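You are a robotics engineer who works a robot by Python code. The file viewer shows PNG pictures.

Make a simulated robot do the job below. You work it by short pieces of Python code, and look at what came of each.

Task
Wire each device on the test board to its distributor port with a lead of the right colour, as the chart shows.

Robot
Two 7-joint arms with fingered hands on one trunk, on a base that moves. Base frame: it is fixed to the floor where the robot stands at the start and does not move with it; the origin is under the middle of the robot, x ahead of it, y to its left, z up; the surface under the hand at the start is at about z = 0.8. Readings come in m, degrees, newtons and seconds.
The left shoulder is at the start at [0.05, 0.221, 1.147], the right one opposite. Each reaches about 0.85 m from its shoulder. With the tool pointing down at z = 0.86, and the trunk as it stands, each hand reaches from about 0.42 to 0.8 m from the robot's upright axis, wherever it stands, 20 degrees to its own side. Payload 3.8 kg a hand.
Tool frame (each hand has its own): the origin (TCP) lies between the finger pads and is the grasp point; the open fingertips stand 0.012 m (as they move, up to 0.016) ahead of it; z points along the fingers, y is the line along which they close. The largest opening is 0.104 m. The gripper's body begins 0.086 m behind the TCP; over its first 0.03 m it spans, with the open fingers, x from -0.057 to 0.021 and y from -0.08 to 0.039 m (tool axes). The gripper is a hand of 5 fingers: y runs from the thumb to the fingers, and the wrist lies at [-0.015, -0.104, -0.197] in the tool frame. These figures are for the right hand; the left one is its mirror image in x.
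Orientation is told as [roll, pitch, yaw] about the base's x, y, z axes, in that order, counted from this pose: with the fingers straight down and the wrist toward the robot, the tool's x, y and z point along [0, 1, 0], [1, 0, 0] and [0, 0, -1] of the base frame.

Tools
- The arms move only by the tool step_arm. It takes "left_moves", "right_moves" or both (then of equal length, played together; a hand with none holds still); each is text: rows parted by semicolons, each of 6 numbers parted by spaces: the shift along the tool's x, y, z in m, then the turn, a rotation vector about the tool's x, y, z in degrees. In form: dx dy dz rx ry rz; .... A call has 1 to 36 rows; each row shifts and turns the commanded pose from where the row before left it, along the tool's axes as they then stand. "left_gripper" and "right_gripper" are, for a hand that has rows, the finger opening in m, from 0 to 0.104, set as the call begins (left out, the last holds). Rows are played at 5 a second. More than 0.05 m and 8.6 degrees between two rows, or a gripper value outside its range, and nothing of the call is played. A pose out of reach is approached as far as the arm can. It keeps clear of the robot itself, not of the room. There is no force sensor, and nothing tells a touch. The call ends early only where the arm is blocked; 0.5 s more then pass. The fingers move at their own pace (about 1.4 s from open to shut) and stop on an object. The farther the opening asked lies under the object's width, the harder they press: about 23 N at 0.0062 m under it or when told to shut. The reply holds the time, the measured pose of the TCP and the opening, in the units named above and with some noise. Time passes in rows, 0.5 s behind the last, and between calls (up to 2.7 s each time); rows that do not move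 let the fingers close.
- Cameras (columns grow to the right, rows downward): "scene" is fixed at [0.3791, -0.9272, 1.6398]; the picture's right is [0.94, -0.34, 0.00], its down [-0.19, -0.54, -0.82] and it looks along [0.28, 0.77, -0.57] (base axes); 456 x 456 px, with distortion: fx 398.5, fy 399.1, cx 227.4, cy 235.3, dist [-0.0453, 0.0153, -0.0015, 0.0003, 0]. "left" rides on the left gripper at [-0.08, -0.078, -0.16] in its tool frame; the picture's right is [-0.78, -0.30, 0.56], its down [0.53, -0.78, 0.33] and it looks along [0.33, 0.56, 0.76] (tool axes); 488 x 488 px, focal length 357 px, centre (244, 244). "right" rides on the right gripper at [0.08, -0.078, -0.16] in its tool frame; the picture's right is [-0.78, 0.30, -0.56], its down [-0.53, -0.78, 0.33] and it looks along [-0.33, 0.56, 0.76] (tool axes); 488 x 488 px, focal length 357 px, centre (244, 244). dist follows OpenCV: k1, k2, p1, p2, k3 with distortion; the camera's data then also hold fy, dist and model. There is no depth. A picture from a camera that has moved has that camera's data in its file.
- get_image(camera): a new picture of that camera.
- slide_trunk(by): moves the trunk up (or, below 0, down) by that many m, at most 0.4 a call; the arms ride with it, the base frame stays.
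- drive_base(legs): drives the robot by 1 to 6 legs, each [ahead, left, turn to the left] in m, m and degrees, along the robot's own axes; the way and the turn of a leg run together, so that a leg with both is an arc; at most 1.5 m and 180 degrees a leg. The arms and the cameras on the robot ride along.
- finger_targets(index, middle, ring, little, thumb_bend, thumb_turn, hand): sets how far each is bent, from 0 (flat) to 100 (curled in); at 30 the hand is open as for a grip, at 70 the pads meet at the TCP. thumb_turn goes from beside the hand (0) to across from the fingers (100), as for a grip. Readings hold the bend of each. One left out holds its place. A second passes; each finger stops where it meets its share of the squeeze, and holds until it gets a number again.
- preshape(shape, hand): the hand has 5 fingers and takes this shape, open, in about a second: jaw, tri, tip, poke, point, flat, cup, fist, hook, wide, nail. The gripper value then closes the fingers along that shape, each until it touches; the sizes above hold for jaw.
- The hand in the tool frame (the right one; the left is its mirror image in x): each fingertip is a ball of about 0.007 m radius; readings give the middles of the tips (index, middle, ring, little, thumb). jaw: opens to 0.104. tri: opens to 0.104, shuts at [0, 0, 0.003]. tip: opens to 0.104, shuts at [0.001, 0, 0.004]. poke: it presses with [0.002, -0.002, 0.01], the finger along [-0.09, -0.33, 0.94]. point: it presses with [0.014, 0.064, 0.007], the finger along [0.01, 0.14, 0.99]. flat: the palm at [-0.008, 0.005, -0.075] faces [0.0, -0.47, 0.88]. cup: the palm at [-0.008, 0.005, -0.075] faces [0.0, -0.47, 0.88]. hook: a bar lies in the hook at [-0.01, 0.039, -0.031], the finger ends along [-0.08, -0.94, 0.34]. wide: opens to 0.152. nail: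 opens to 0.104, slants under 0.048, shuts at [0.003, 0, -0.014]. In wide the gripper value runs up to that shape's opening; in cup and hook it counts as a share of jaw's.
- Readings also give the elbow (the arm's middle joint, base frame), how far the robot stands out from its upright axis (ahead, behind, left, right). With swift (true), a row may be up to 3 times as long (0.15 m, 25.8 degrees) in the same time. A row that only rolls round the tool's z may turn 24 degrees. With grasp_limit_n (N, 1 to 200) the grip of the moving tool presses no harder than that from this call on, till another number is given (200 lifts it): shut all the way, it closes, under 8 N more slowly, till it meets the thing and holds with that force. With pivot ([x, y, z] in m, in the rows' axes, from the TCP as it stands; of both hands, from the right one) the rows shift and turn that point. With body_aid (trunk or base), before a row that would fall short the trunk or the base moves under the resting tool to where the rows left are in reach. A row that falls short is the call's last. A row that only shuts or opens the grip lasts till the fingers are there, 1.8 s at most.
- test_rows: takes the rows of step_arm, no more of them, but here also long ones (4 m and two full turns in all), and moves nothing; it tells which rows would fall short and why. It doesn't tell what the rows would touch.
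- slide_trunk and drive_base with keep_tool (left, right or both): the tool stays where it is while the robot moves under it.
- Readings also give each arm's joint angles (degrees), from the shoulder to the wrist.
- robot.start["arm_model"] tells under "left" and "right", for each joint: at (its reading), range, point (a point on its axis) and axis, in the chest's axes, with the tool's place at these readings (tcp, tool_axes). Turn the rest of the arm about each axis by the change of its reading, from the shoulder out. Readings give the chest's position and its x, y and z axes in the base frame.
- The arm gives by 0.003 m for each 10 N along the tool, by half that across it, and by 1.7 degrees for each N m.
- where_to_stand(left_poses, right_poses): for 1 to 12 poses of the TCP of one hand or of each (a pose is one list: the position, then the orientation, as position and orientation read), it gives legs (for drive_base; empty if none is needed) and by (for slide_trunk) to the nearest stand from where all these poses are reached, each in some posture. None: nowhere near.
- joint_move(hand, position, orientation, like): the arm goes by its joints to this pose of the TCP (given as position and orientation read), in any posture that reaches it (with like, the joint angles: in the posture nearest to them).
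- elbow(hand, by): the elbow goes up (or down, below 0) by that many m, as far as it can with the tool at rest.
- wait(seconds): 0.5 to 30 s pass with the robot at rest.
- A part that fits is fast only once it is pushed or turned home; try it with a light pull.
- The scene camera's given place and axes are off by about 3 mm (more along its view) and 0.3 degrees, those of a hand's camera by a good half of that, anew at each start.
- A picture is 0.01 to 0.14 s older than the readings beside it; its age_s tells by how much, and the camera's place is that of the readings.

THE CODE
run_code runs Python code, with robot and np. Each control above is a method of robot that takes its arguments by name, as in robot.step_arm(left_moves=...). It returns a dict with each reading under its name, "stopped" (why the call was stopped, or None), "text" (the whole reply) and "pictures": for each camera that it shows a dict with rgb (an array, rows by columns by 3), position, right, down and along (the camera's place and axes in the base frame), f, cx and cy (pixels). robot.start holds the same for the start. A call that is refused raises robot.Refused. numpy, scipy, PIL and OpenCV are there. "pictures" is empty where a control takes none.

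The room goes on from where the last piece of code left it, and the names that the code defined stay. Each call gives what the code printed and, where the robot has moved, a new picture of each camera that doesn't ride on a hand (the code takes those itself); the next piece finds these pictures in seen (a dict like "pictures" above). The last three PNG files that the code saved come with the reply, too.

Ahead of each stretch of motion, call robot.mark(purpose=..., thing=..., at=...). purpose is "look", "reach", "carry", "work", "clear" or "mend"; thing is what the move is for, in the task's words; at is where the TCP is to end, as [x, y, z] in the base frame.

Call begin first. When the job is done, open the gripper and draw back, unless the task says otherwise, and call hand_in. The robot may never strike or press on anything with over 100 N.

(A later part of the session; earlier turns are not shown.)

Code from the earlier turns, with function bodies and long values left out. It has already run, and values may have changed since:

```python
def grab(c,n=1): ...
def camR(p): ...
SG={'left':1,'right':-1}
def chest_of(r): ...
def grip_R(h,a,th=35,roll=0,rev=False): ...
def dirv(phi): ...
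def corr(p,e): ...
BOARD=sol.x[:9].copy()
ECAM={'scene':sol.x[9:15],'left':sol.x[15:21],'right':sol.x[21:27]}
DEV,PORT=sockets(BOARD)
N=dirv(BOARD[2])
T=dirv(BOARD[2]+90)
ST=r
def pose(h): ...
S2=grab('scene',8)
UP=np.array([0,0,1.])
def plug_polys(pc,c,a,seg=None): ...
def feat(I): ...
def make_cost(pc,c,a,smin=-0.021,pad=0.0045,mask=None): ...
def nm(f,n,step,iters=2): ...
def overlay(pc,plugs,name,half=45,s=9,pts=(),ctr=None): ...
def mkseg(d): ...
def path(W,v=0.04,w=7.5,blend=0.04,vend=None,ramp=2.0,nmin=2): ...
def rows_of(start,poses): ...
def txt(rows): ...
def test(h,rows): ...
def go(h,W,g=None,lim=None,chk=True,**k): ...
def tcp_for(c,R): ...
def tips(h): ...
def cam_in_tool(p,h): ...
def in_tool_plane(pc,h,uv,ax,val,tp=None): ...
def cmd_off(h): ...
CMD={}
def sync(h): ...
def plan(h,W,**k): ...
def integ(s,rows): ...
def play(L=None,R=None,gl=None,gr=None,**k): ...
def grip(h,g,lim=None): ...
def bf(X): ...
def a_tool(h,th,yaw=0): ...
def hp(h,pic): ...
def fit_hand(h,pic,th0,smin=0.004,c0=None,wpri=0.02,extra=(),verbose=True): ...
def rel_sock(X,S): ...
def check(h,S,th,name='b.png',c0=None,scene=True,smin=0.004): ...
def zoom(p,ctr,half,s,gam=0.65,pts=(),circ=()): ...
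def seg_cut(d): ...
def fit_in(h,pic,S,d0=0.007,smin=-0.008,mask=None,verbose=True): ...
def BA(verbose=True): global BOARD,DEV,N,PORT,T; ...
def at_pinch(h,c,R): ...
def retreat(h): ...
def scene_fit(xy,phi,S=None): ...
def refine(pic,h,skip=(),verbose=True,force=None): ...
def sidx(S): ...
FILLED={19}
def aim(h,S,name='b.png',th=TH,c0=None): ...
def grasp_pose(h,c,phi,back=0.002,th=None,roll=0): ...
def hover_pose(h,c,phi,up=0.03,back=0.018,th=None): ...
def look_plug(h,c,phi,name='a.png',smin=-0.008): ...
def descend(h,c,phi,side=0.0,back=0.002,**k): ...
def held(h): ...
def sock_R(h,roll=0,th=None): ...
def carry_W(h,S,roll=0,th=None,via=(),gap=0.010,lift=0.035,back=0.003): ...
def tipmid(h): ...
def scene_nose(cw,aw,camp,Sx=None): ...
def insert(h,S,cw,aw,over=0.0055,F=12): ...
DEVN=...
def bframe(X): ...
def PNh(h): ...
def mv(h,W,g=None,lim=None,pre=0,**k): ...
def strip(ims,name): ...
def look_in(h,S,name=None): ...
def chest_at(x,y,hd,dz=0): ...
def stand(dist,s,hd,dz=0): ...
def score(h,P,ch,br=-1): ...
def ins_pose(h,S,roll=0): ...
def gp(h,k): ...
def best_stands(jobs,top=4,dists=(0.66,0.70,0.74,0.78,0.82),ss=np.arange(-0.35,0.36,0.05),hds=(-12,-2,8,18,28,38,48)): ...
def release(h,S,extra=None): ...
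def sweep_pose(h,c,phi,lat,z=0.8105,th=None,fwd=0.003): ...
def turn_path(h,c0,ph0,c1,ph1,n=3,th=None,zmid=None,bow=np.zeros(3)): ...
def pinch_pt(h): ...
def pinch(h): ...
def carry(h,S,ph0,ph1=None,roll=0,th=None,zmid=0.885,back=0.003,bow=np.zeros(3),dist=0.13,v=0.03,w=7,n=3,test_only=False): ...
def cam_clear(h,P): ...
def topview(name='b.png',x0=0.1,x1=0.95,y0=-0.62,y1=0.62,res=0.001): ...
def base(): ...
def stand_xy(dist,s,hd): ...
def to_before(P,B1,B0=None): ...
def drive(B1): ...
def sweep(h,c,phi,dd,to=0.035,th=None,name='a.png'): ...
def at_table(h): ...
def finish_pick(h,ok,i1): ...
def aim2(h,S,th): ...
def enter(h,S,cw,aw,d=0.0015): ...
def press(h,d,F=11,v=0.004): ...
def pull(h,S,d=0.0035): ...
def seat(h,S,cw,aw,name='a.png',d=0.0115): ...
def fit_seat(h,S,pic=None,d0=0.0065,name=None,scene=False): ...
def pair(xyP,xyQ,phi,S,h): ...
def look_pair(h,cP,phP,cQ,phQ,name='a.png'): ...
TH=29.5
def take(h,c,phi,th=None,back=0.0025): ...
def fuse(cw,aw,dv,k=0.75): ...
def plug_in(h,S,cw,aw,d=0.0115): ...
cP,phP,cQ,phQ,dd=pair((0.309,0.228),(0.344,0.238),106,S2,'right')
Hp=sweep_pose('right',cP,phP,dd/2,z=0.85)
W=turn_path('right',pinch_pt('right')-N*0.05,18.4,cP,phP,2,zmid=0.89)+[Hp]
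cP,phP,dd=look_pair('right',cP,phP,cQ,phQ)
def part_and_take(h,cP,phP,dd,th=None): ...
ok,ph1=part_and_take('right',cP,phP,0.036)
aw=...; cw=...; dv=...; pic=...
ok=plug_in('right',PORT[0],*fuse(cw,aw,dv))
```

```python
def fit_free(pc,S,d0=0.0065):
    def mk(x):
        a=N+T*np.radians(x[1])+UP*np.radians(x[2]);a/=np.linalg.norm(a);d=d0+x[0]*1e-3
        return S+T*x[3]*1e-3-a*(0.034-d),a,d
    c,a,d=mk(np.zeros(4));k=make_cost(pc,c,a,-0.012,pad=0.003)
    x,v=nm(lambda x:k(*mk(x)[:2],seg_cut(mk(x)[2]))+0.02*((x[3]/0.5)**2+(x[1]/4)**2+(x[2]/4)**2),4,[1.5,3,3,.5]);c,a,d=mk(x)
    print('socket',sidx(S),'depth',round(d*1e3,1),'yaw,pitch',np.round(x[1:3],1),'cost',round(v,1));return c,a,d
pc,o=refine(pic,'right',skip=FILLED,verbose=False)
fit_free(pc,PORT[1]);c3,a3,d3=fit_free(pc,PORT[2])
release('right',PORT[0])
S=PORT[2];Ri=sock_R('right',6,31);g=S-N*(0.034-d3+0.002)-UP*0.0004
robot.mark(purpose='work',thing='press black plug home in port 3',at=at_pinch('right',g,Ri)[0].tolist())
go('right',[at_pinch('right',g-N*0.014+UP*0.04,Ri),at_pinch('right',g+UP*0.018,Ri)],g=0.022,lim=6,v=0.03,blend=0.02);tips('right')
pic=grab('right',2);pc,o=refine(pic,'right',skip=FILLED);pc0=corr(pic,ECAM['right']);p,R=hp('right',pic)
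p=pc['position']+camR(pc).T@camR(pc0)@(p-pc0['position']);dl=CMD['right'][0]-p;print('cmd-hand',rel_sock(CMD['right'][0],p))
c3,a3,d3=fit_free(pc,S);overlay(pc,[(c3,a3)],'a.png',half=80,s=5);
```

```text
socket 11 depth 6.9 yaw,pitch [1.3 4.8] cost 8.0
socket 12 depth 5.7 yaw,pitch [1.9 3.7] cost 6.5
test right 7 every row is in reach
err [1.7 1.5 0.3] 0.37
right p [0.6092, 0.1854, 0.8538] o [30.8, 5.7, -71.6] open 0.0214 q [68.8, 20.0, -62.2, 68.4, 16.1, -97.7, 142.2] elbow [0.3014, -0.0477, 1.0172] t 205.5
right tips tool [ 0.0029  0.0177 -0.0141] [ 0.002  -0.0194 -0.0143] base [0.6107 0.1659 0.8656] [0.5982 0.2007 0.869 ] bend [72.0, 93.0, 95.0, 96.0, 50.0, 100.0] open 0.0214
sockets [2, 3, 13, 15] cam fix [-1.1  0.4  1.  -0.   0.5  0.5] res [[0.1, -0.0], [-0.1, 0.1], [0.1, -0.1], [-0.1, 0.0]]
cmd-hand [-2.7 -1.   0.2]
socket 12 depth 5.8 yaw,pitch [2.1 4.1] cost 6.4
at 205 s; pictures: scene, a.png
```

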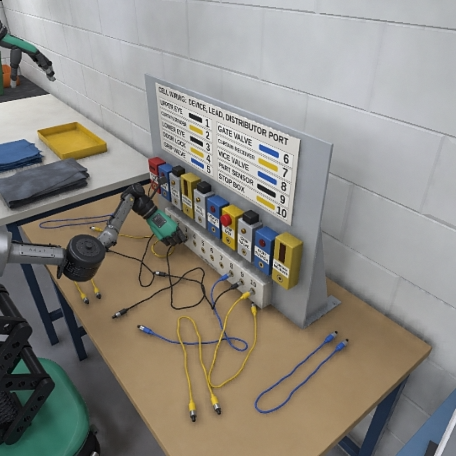

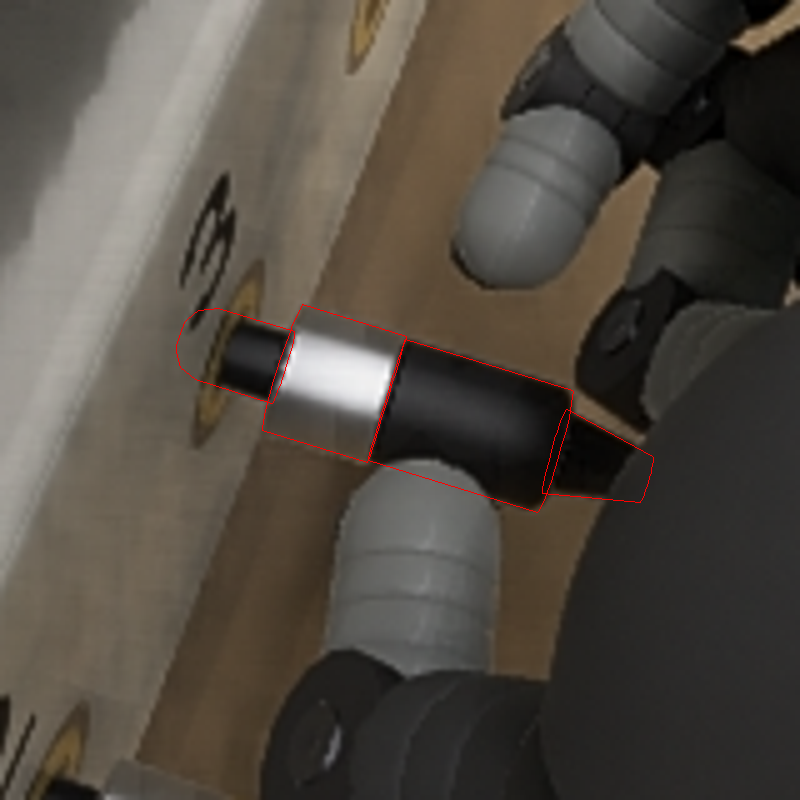

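```python
g=S-N*(0.034-d3+0.002)-UP*0.001-T*0.0005+dl*[1,1,0]*0.8
mv('right',[at_pinch('right',g,Ri)],v=0.008,ramp=1)
grip('right',0.0,5);tips('right');i1=look_in('right',S)
p,R=CMD['right']
mv('right',[(p+UP*0.0008+T*0.0005+N*0.001,R),(p+UP*0.0008+T*0.0005+N*0.007,R)],g=0.0,lim=16,pre=1,v=0.003,ramp=1,blend=0.0005);tips('right')
i2=look_in('right',S);fit_seat('right',S);strip([i1,i2],'a.png')
```

```text
right tips tool [ 0.0025  0.0118 -0.0125] [ 0.0027 -0.0136 -0.0146] base [0.6064 0.1685 0.8464] [0.5975 0.192  0.8508] bend [74.0, 96.0, 98.0, 99.0, 50.0, 100.0] open 0.0094
hand-cmd [1.2 0.4 0. ] reading-cmd [ 0.3 -0.1  0.7] tipmid [-31.   -0.9  -1.5] open 0.0094
right tips tool [ 0.0025  0.0106 -0.0123] [ 0.0008 -0.0129 -0.0161] base [0.6095 0.1735 0.8462] [0.5989 0.1943 0.851 ] bend [74.0, 100.0, 100.0, 100.0, 50.0, 100.0] open 0.0076
hand-cmd [-1.8  1.2  0.2] reading-cmd [-2.3  2.  -0.2] tipmid [-27.6   0.4  -0.5] open 0.0076
depth 6.7 yaw,pitch [ 4.3 -0.5] lat -0.3 cost 6.2 tipmid-centre [-1.9  1.1 -2.2] nsock 3
at 210 s; pictures: scene, a.png
```

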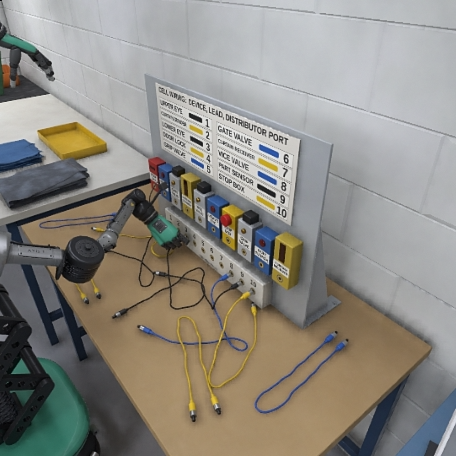

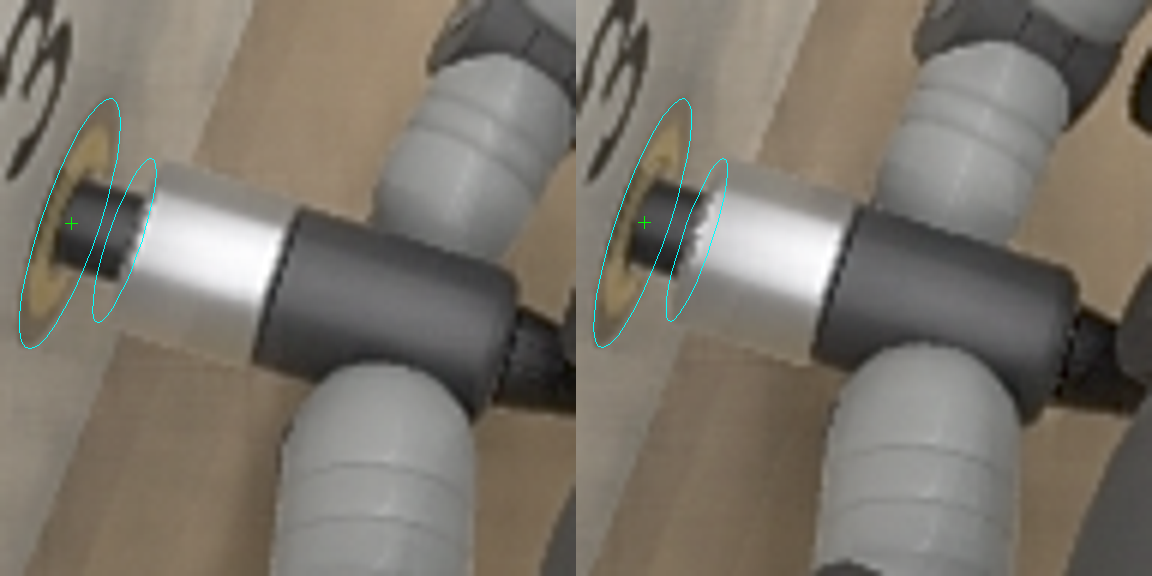

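```python
p,R=CMD['right'];ims=[i2]
for off in (T*0.0012-UP*0.0005+N*0.002,T*0.0025+UP*0.0008+N*0.003):
    mv('right',[(p+off,R)],v=0.0015,ramp=1)
    ims.append(look_in('right',S));fit_seat('right',S)
strip([i.resize((460,460)) for i in ims],'a.png');tips('right');
```

```text
hand-cmd [-1.9  1.2  0.6] reading-cmd [-2.8  0.5  1.2] tipmid [-25.2   1.6   0.3] open 0.0076
depth 7.7 yaw,pitch [-2.   1.2] lat 0.2 cost 5.5 tipmid-centre [1.1 0.5 0.9] nsock 4
hand-cmd [-2.3  0.3 -0.1] reading-cmd [-2.5 -0.7  1.1] tipmid [-24.8   1.8   0.8] open 0.0081
depth 8.0 yaw,pitch [-3.1  0.8] lat 0.0 cost 4.9 tipmid-centre [1.2 0.4 1.2] nsock 5
right tips tool [ 0.0026  0.0102 -0.0139] [ 0.0038 -0.0121 -0.0165] base [0.6114 0.1742 0.8497] [0.6041 0.1948 0.8549] bend [75.0, 100.0, 100.0, 100.0, 50.0, 100.0] open 0.0081
at 212 s; pictures: scene, a.png
```

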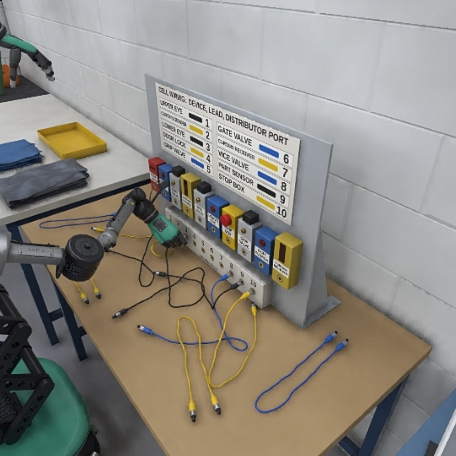

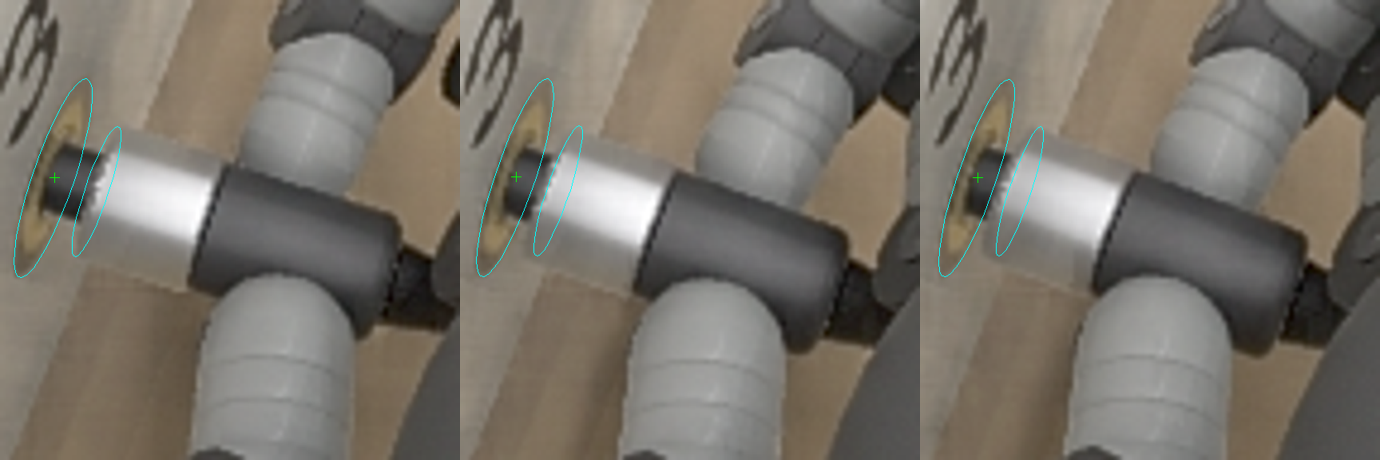

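```python
p,R=CMD['right'];ims=[]
for off in (-T*0.0015+N*0.0015,-T*0.0015-UP*0.0015+N*0.0025,-T*0.0015+UP*0.0015+N*0.0035):
    mv('right',[(p+off,R)],v=0.0015,ramp=1)
    ims.append(look_in('right',S));c,a,d=fit_seat('right',S,d0=0.009)
strip([i.resize((460,460)) for i in ims],'a.png');tips('right');
```

```text
hand-cmd [-2.9  1.   0.4] reading-cmd [-3.7  0.5  1.6] tipmid [-24.1   1.3   1. ] open 0.0081
depth 8.5 yaw,pitch [-0.   2.3] lat -0.1 cost 4.4 tipmid-centre [1.5 1.4 2. ] nsock 3
hand-cmd [-3.3  1.5  1.7] reading-cmd [-2.6  0.5  2.1] tipmid [-23.8   1.6   0.7] open 0.0084
depth 8.2 yaw,pitch [0.5 2.6] lat 0.3 cost 5.8 tipmid-centre [2.  1.5 1.9] nsock 1
hand-cmd [-2.6  0.1 -0.6] reading-cmd [-2.7 -0.   0.2] tipmid [-21.8  -0.1   1.4] open 0.0084
depth 9.7 yaw,pitch [ 1.4 -0.8] lat -0.4 cost 4.7 tipmid-centre [2.5 0.9 1.1] nsock 4
right tips tool [ 0.0033  0.0111 -0.014 ] [ 0.0012 -0.0117 -0.0156] base [0.6156 0.1737 0.8507] [0.6059 0.1943 0.8533] bend [74.0, 100.0, 100.0, 100.0, 50.0, 100.0] open 0.0084
at 215 s; pictures: scene, a.png
```

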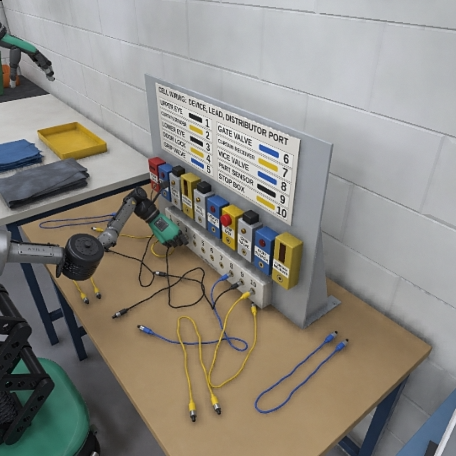

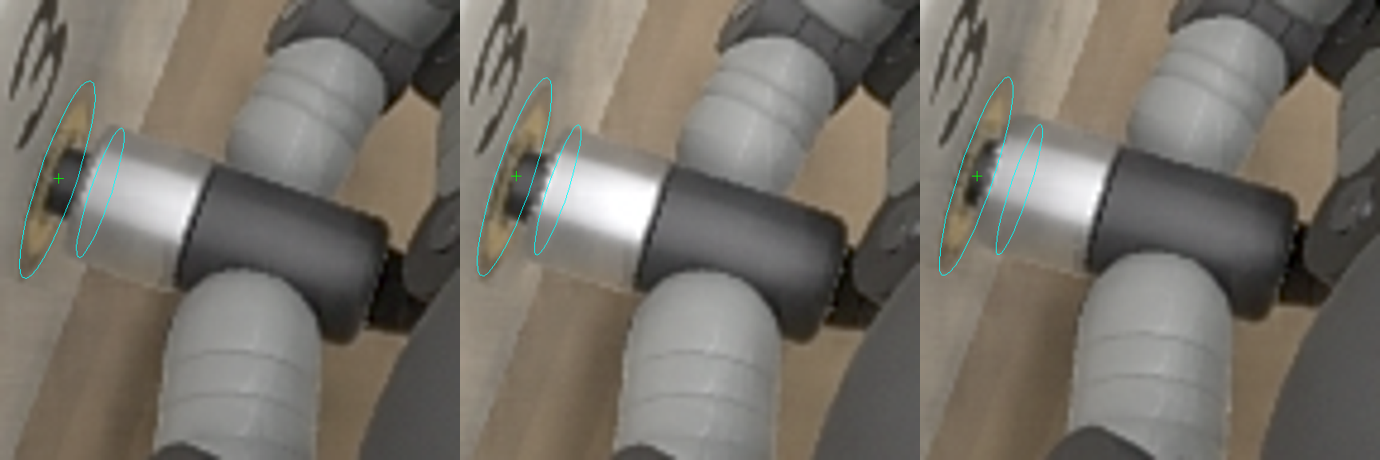

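```python
p,R=CMD['right'];ims=[]
for off in (T*0.0008-UP*0.0003+N*0.0025,T*0.0005-UP*0.0003+N*0.004):
    mv('right',[(p+off,R)],v=0.0015,ramp=1)
    ims.append(look_in('right',S));c,a,d=fit_seat('right',S,d0=0.0105)
strip([i.resize((560,560)) for i in ims],'a.png');tips('right');print(cam_clear('right',pose('right')))
```

```text
hand-cmd [-3.  -0.5 -0.2] reading-cmd [-3.7 -0.6 -0.7] tipmid [-19.8   0.    1.5] open 0.0085
depth 12.0 yaw,pitch [1.9 1.9] lat -0.5 cost 5.8 tipmid-centre [2.2 1.2 2.2] nsock 3
hand-cmd [-3.9  0.  -0.4] reading-cmd [-4.5  0.4 -0.3] tipmid [-19.1   0.3   1.3] open 0.0084
depth 12.2 yaw,pitch [1.5 1. ] lat -0.3 cost 6.0 tipmid-centre [2.7 1.1 1.7] nsock 2
right tips tool [ 0.0033  0.0111 -0.014 ] [ 0.0012 -0.0117 -0.0156] base [0.6174 0.1753 0.8499] [0.6077 0.1959 0.8525] bend [74.0, 100.0, 100.0, 100.0, 50.0, 100.0] open 0.0084
[-0.0141 -0.1791  1.0306]
at 217 s; pictures: scene, a.png
```

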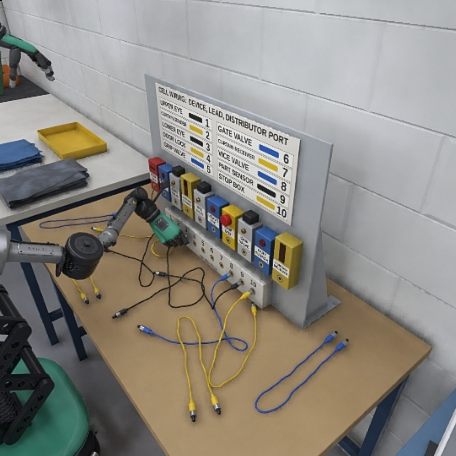

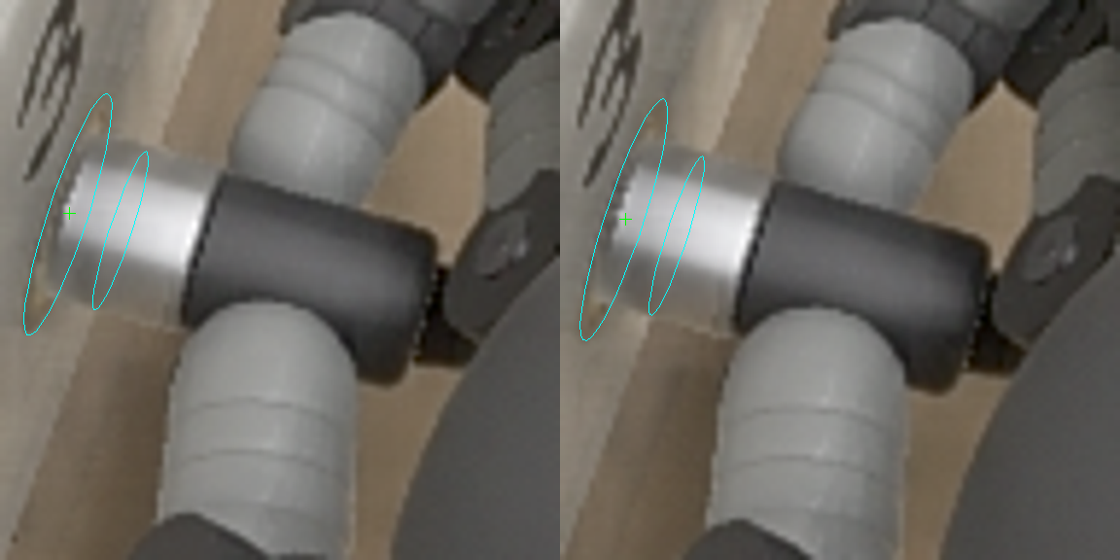

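```python
def look_in(h,S,name=None):
    pic=grab(h,1);pc,o=refine(pic,h,skip=FILLED|{sidx(S)},verbose=False);pc0=corr(pic,ECAM[h]);p,R=hp(h,pic)
    M=camR(pc).T@camR(pc0);p=pc['position']+M@(p-pc0['position'])
    lag=-0.5*(rel_sock(p,CMD[h][0])[0]+rel_sock(pose(h)[0],CMD[h][0])[0]);LAG[h]=lag
    print('lag',round(lag,1),'tipmid',rel_sock(p+R@tipmid(h),S),'open',ST[h+'_opening'],end=' ')
    return zoom(pc,S-N*0.018,45,5,pts=[S],circ=[(S,0.011)])
LAG={}
def pull(h,S):
    p,R=CMD[h];mv(h,[(p-N*(max(LAG[h],0)*1e-3+0.0055),R)],g=0.0,lim=3,v=0.0035,ramp=1)
    im=look_in(h,S);c,a,d=fit_seat(h,S,d0=0.0115);return d>0.0108,im
def home(h,S,d_now,shift=np.zeros(3),F=16):
    """plug held unloaded at depth d_now; press it flush"""
    p,R=CMD[h];tside=-T*SG[h]*0.0007;ims=[]
    mv(h,[(p+shift+tside*0.5+N*0.002,R),(p+shift+tside+N*(0.012-d_now+0.0055),R)],g=0.0,lim=F,pre=1,v=0.004,ramp=1,blend=0.001)
    for it in range(4):
        ims.append(look_in(h,S));c,a,d=fit_seat(h,S,d0=0.0105)
        if d>0.0113 or not held(h) or it==3:break
        p,R=CMD[h];sh=(a-N*(a@N))*0.024*1.4;sh*=min(1,0.0025/np.linalg.norm(sh))
        push=np.clip(0.012-d+0.0042-LAG[h]*1e-3,0.0005,0.0035)
        if LAG[h]>5.5:push=0
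        mv(h,[(p+sh+N*push*0.4,R),(p+sh+N*push,R)],v=0.002,ramp=1,blend=0.0005)
    ok=d>0.0113 and held(h)
    if ok: ok,im=pull(h,S);ims.append(im)
    strip(ims,'a.png');print('HOME' if ok else 'NOT HOME','camera',cam_clear(h,pose(h)));return ok
def regrip(h,S,roll=0,th=35,via=(),d0=0.0068):
    Ri=sock_R(h,roll,th);g=S-N*(0.034-d0+0.003)-UP*0.0015
    robot.mark(purpose='work',thing='press plug home in '+('port %d'%(sidx(S)-9) if sidx(S)>9 else DEVN[sidx(S)].lower()),at=at_pinch(h,g,Ri)[0].tolist())
    go(h,list(via)+[at_pinch(h,g-N*0.014+UP*0.04,Ri),at_pinch(h,g+UP*0.02,Ri)],g=0.022,lim=6,v=0.035,blend=0.02)
    pic=grab(h,2);pc,o=refine(pic,h,skip=FILLED,verbose=False);pc0=corr(pic,ECAM[h]);p,R=hp(h,pic)
    p=pc['position']+camR(pc).T@camR(pc0)@(p-pc0['position']);dl=CMD[h][0]-p
    c,a,d=fit_free(pc,S,d0);overlay(pc,[(c,a)],'b.png',half=70,s=4);print('cmd-hand',rel_sock(CMD[h][0],p))
    assert abs(d-d0)<0.003 and np.degrees(np.arccos(a@N))<9
    g=c-a*0.003+dl*[0.8,0.8,0.4];g[2]=min(g[2]+0.0003,S[2])
    mv(h,[at_pinch(h,g,Ri)],v=0.008,ramp=1);grip(h,0.0,5);tips(h)
    on=S-N*(0.034-d);sh=on-c;sh-=N*(sh@N);return d,sh
look_in('right',S);ok,im=pull('right',S);print(ok);im.save('c.png')
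if ok:
    release('right',S)
    d,sh=regrip('right',PORT[1],roll=6)
    ok=home('right',PORT[1],d,sh)
```

```text
lag 4.2 tipmid [-19.1   0.3   1.3] open 0.0084 lag -2.2 tipmid [-22.1   1.3   1.3] open 0.0077 depth 12.1 yaw,pitch [-1.5  2. ] lat -0.1 cost 5.2 tipmid-centre [-0.3  0.8  2.1] nsock 5
True
test right 5 every row is in reach
err [-0.2  1.2 -0.1] 0.3
right p [0.5926, 0.2329, 0.8547] o [35.2, 6.0, -71.4] open 0.021 q [69.1, 13.7, -64.5, 65.5, 12.6, -97.5, 148.1] elbow [0.2953, -0.0182, 1.018] t 222.0
socket 11 depth 6.7 yaw,pitch [-0.4  5. ] cost 9.0
cmd-hand [-0.8 -2.6 -0.4]
right tips tool [ 0.0041  0.0098 -0.0129] [ 0.0032 -0.0142 -0.0153] base [0.5898 0.2189 0.845 ] [0.5802 0.2407 0.849 ] bend [74.0, 96.0, 98.0, 100.0, 50.0, 100.0] open 0.0084
lag 6.9 tipmid [-27.   -1.   -1.7] open 0.008 depth 7.7 yaw,pitch [4.6 0.3] lat -0.2 cost 6.6 tipmid-centre [-0.7  1.4 -1.5] nsock 4
lag 3.6 tipmid [-23.8   1.4  -1.4] open 0.007 depth 11.8 yaw,pitch [-0.3  1.3] lat -0.2 cost 6.1 tipmid-centre [-1.6  1.5 -0.9] nsock 3
lag -2.2 tipmid [-26.4   2.1  -0.6] open 0.0063 depth 12.0 yaw,pitch [-0.6  3.6] lat 0.0 cost 5.6 tipmid-centre [-4.4  1.8  0.8] nsock 3
HOME camera [-0.0344 -0.2289  1.0293]
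at 228 s; pictures: scene, c.png, b.png, a.png
```

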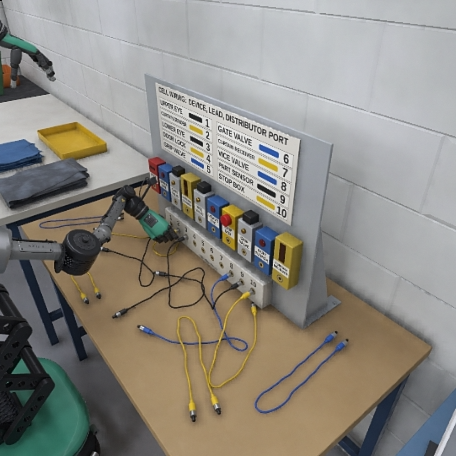

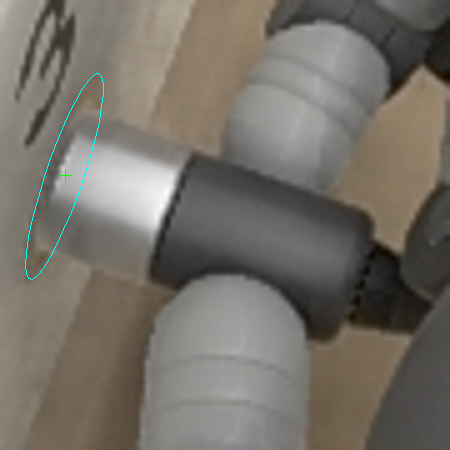

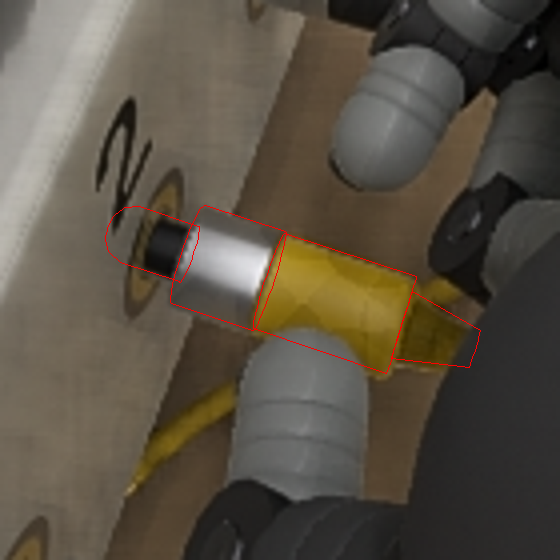

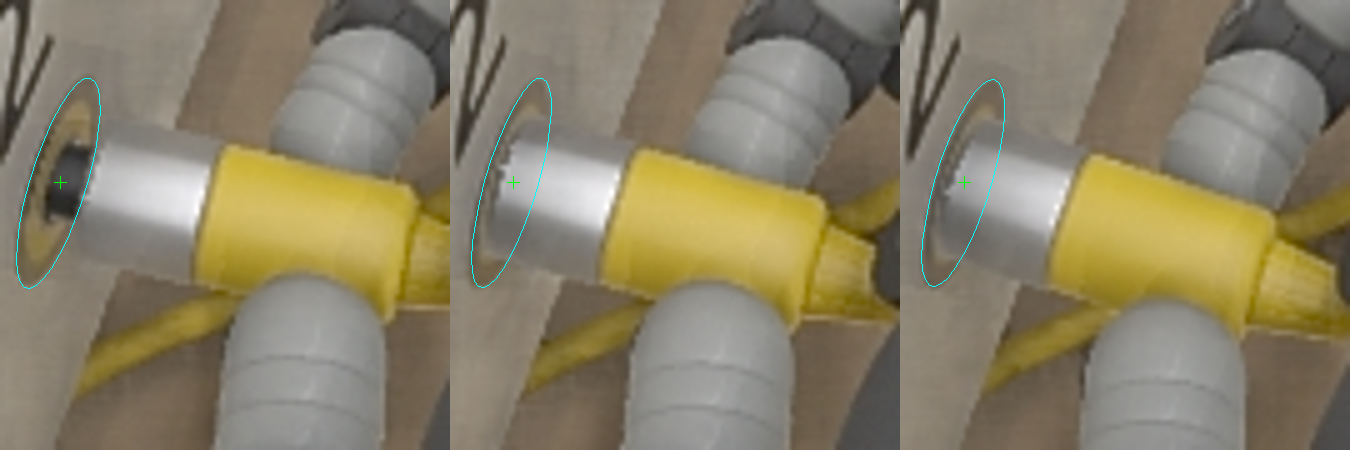

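```python
TS={'right':0.0018,'left':0.0018}
def home(h,S,d_now,shift=np.zeros(3),F=16):
    p,R=CMD[h];tside=-T*SG[h]*TS[h];ims=[]
    mv(h,[(p+shift+tside*0.3+N*0.002,R),(p+shift+tside*0.9+N*max(0.0105-d_now,0.004),R),(p+shift+tside+N*(0.012-d_now+0.0052),R)],g=0.0,lim=F,pre=1,v=0.004,ramp=1,blend=0.001)
    for it in range(4):
        ims.append(look_in(h,S));c,a,d=fit_seat(h,S,d0=0.0105)
        if d>0.0113 or not held(h) or it==3:break
        p,R=CMD[h];e=(a-N*(a@N))-UP*np.radians(0.8);sh=e*0.024*1.4;sh*=min(1,0.0025/np.linalg.norm(sh))
        push=np.clip(0.012-d+0.0042-LAG[h]*1e-3,0.0005,0.0035)
        if LAG[h]>5.5:push=0.0003
        mv(h,[(p+sh+N*push*0.4,R),(p+sh+N*push,R)],v=0.002,ramp=1,blend=0.0005)
    ok=d>0.0113 and held(h)
    if ok: ok,im=pull(h,S);ims.append(im)
    strip(ims,'a.png');print('HOME' if ok else 'NOT HOME','camera',cam_clear(h,pose(h)));return ok
release('right',PORT[1])
d,sh=regrip('right',PORT[0],roll=0)
ok=home('right',PORT[0],d,sh)
```

```text
test right 5 every row is in reach
err [-0.9  0.9 -0.2] 0.15
right p [0.5766, 0.2787, 0.8546] o [35.1, -0.1, -71.6] open 0.0204 q [72.9, 1.9, -69.2, 52.1, 9.8, -99.0, 148.5] elbow [0.2807, 0.0443, 1.0276] t 231.6
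socket 10 depth 6.4 yaw,pitch [-2.   2.9] cost 5.9
cmd-hand [-0.3 -1.9 -0.8]
right tips tool [ 0.0045  0.0103 -0.0123] [ 0.0034 -0.0138 -0.0151] base [0.5769 0.2677 0.8472] [0.5669 0.2897 0.8488] bend [74.0, 96.0, 98.0, 99.0, 50.0, 100.0] open 0.0086
lag 3.4 tipmid [-23.8   1.1   0.2] open 0.0077 depth 10.7 yaw,pitch [-0.8  0.7] lat -0.1 cost 4.8 tipmid-centre [-0.4  0.9  0.5] nsock 1
lag 5.0 tipmid [-22.6   0.8  -0.2] open 0.0082 depth 11.8 yaw,pitch [0.1 1.8] lat -0.3 cost 5.0 tipmid-centre [-0.4  1.2  0.6] nsock 2
lag -1.8 tipmid [-26.2   1.3  -0.2] open 0.0076 depth 11.7 yaw,pitch [-1.5  3.6] lat -0.2 cost 4.7 tipmid-centre [-3.9  0.9  1.2] nsock 3
HOME camera [-0.0347 -0.2978  1.0226]
at 238 s; pictures: scene, b.png, a.png
```

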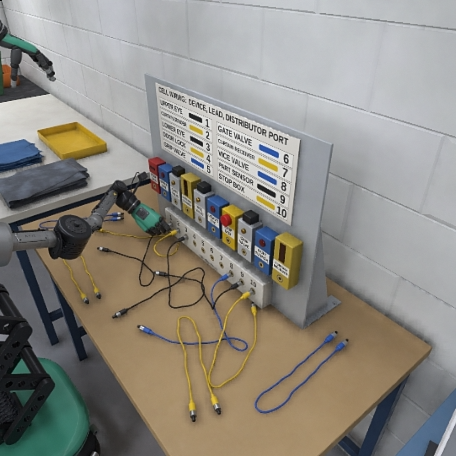

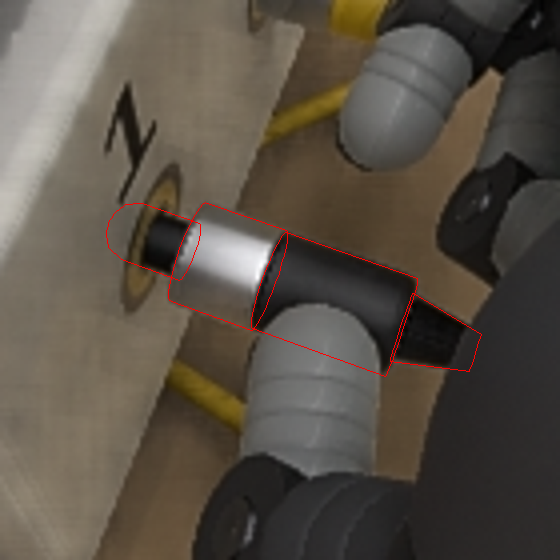

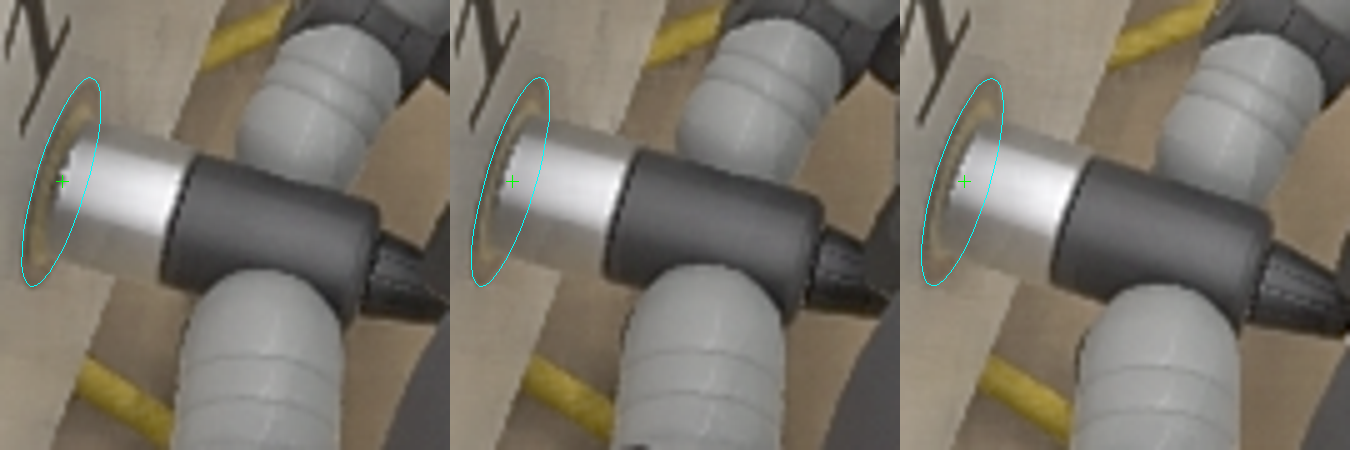

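```python
Sx=grab('scene',6);cP,phP,v=scene_fit((0.353,0.271),135,Sx);print(cP,phP,v)
overlay(corr(Sx,ECAM['scene']),[(cP,dirv(phP))],'b.png',half=20,s=12)
assert np.linalg.norm(cP[:2]-[0.353,0.271])<0.012
release('right',PORT[0])
robot.mark(purpose='reach',thing='free plug of the black lead in port 1',at=grasp_pose('right',cP,phP)[0].tolist())
W=turn_path('right',pinch_pt('right')-N*0.05,18.4,cP,phP,2,zmid=0.89)+[hover_pose('right',cP,phP)]
go('right',W,g=0.023,lim=6,v=0.045,w=8.3,blend=0.05);tips('right')
cP,phP,pic=look_plug('right',cP,phP)
```

```text
[0.3577 0.2684 0.8073] 139.48774780184164 1.9685454942130416
test right 18 every row is in reach
err [-0.   1.  -0.3] 0.18
right p [0.37, 0.26, 0.8226] o [29.6, 0.1, 49.6] open 0.023 q [71.4, 51.2, -84.4, 105.2, 76.4, -34.0, 34.4] elbow [0.293, -0.2012, 1.0562] t 244.0
right tips tool [ 0.0031  0.0186 -0.0133] [ 0.0025 -0.0201 -0.015 ] base [0.385  0.2717 0.8357] [0.361  0.2413 0.8369] bend [72.0, 93.0, 95.0, 96.0, 50.0, 100.0] open 0.023
plug [0.357  0.2675 0.8073] 142.2 cost 3.1 moved [-0.8 -0.9  0. ] 2.7 cmd-hand [-0.6  0.9  0.4]
at 244 s; pictures: scene, b.png, a.png
```

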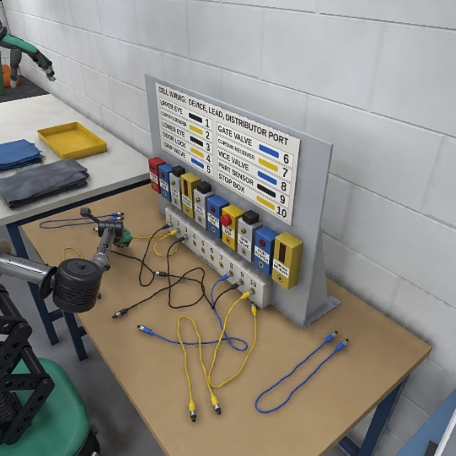

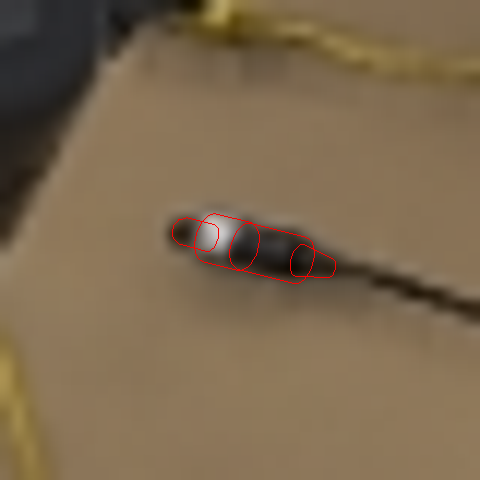

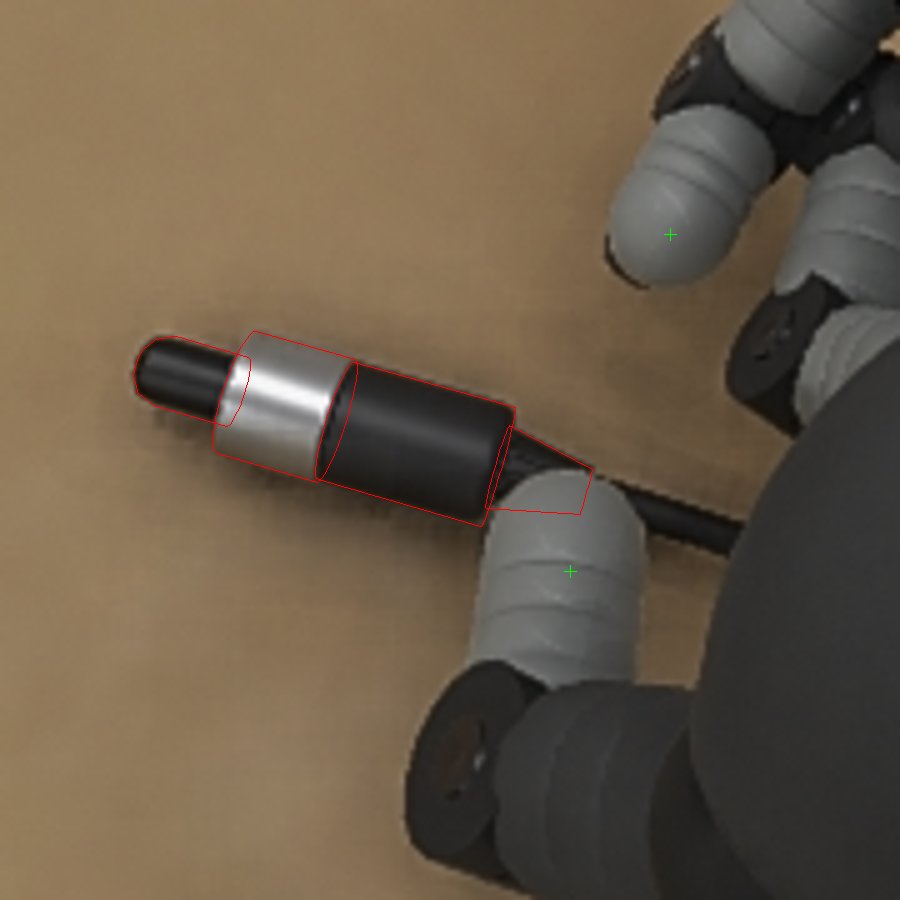

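```python
def descend(h,c,phi,back=0.0025,th=None,side=0.0):
    p,R=grasp_pose(h,c,phi,back=back,th=th);p=p+R[:,1]*side
    mv(h,[(p+UP*0.016,R),(p,R)],v=0.014,blend=0.010,ramp=1.5);return at_table(h)
def carry(h,S,ph0,ph1=None,roll=0,th=None,zmid=0.885,back=0.003,bow=np.zeros(3),dist=0.13,v=0.032,w=7,n=3,test_only=False,start=None):
    ph1=BOARD[2] if ph1 is None else ph1
    p,R=start or CMD[h];Ri=sock_R(h,roll,th);pre=S-N*(0.034+back+0.010);c0=p+R@PNh(h)
    c1=S-N*dist;c1[2]=max(zmid,S[2]+0.004)
    c0u=c0.copy();c0u[2]=zmid
    W=[(p+UP*0.035,R)]+turn_path(h,c0u,ph0,c1,ph1+(ph0-ph1)*0.08,n,th=th,bow=bow)+[at_pinch(h,c1,grip_R(h,dirv(ph1+(ph0-ph1)*0.08),th=th or TH,roll=roll*0.7)),at_pinch(h,pre-N*0.025+UP*0.003,Ri),at_pinch(h,pre,Ri)]
    if test_only: return W
    robot.mark(purpose='carry',thing='lead to '+('port %d'%(sidx(S)-9) if sidx(S)>9 else DEVN[sidx(S)].lower()),at=(S-N*0.03).tolist())
    go(h,W,v=v,w=w,blend=0.03,ramp=2.5);tips(h);return held(h)
def pretest(h,c,phi,S,**k):
    G=grasp_pose(h,c,phi);W=[G]+carry(h,S,phi,test_only=True,start=G,**k);W.append((W[-1][0]+N*0.03,W[-1][1]))
    rows=rows_of(CMD[h],W);return test(h,rows)
print(score('right',ins_pose('right',DEV[1]),chest_of(ST)),score('right',ins_pose('right',DEV[3]),chest_of(ST)))
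kw=dict(th=30,zmid=0.90,dist=0.13,n=2)
if pretest('right',cP,phP,DEV[1],**kw):
    ok=finish_pick('right',*descend('right',cP,phP))
    if ok: ok=carry('right',DEV[1],phP,**kw)
    if ok: cw,aw,pic,dv=aim2('right',DEV[1],TH)
```

```text
13.130352786071622 19.057317545414193
test right 8 every row is in reach
right tips tool [ 0.0031  0.0186 -0.0133] [ 0.0025 -0.0201 -0.015 ] base [0.3694 0.2846 0.8073] [0.3468 0.2531 0.8085] bend [72.0, 93.0, 95.0, 96.0, 50.0, 100.0] open 0.0235
pinch height 0.8086
right tips tool [ 0.0028  0.0133 -0.0144] [ 0.0022 -0.0153 -0.0155] base [0.3666 0.28   0.8081] [0.35   0.2567 0.8088] bend [74.0, 93.0, 95.0, 96.0, 50.0, 100.0] open 0.0145
picked True
test right 24 every row is in reach
err [-0.2  1.6  0.4] 0.18
right p [0.5517, 0.2994, 0.9511] o [30.0, -0.1, -71.5] open 0.0084 q [89.3, 1.5, -80.4, 54.4, 32.9, -107.8, 148.1] elbow [0.2981, 0.0561, 1.1051] t 251.6
right tips tool [ 0.003   0.0113 -0.0129] [ 0.0028 -0.013  -0.0159] base [0.5516 0.2875 0.9638] [0.5423 0.31   0.9662] bend [74.0, 99.0, 100.0, 100.0, 50.0, 100.0] open 0.0084
sockets [0, 1, 2, 3] cam fix [ 0.7  0.   1.1  0.5 -0.   0.5] res [[0.0, 0.1], [0.1, -0.2], [0.0, -0.1], [-0.1, 0.2]]
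in hand: along,lat,up,pitch,yaw [ 2.73 -0.06  0.06 -9.35  0.48] cost 11.3 nose tool [ 0.0373 -0.0004 -0.0014]
target seen True nose rel (n,left,up) [-9.5  1.6  5.3] axis left,up [-0.3  9.9] hand-cmd [ 1.3  2.  -0.5]
scene: blob off px [0.41 0.31] -> along ray mm 1.63 J 0.29
at 252 s; pictures: scene, a.png, c.png
```

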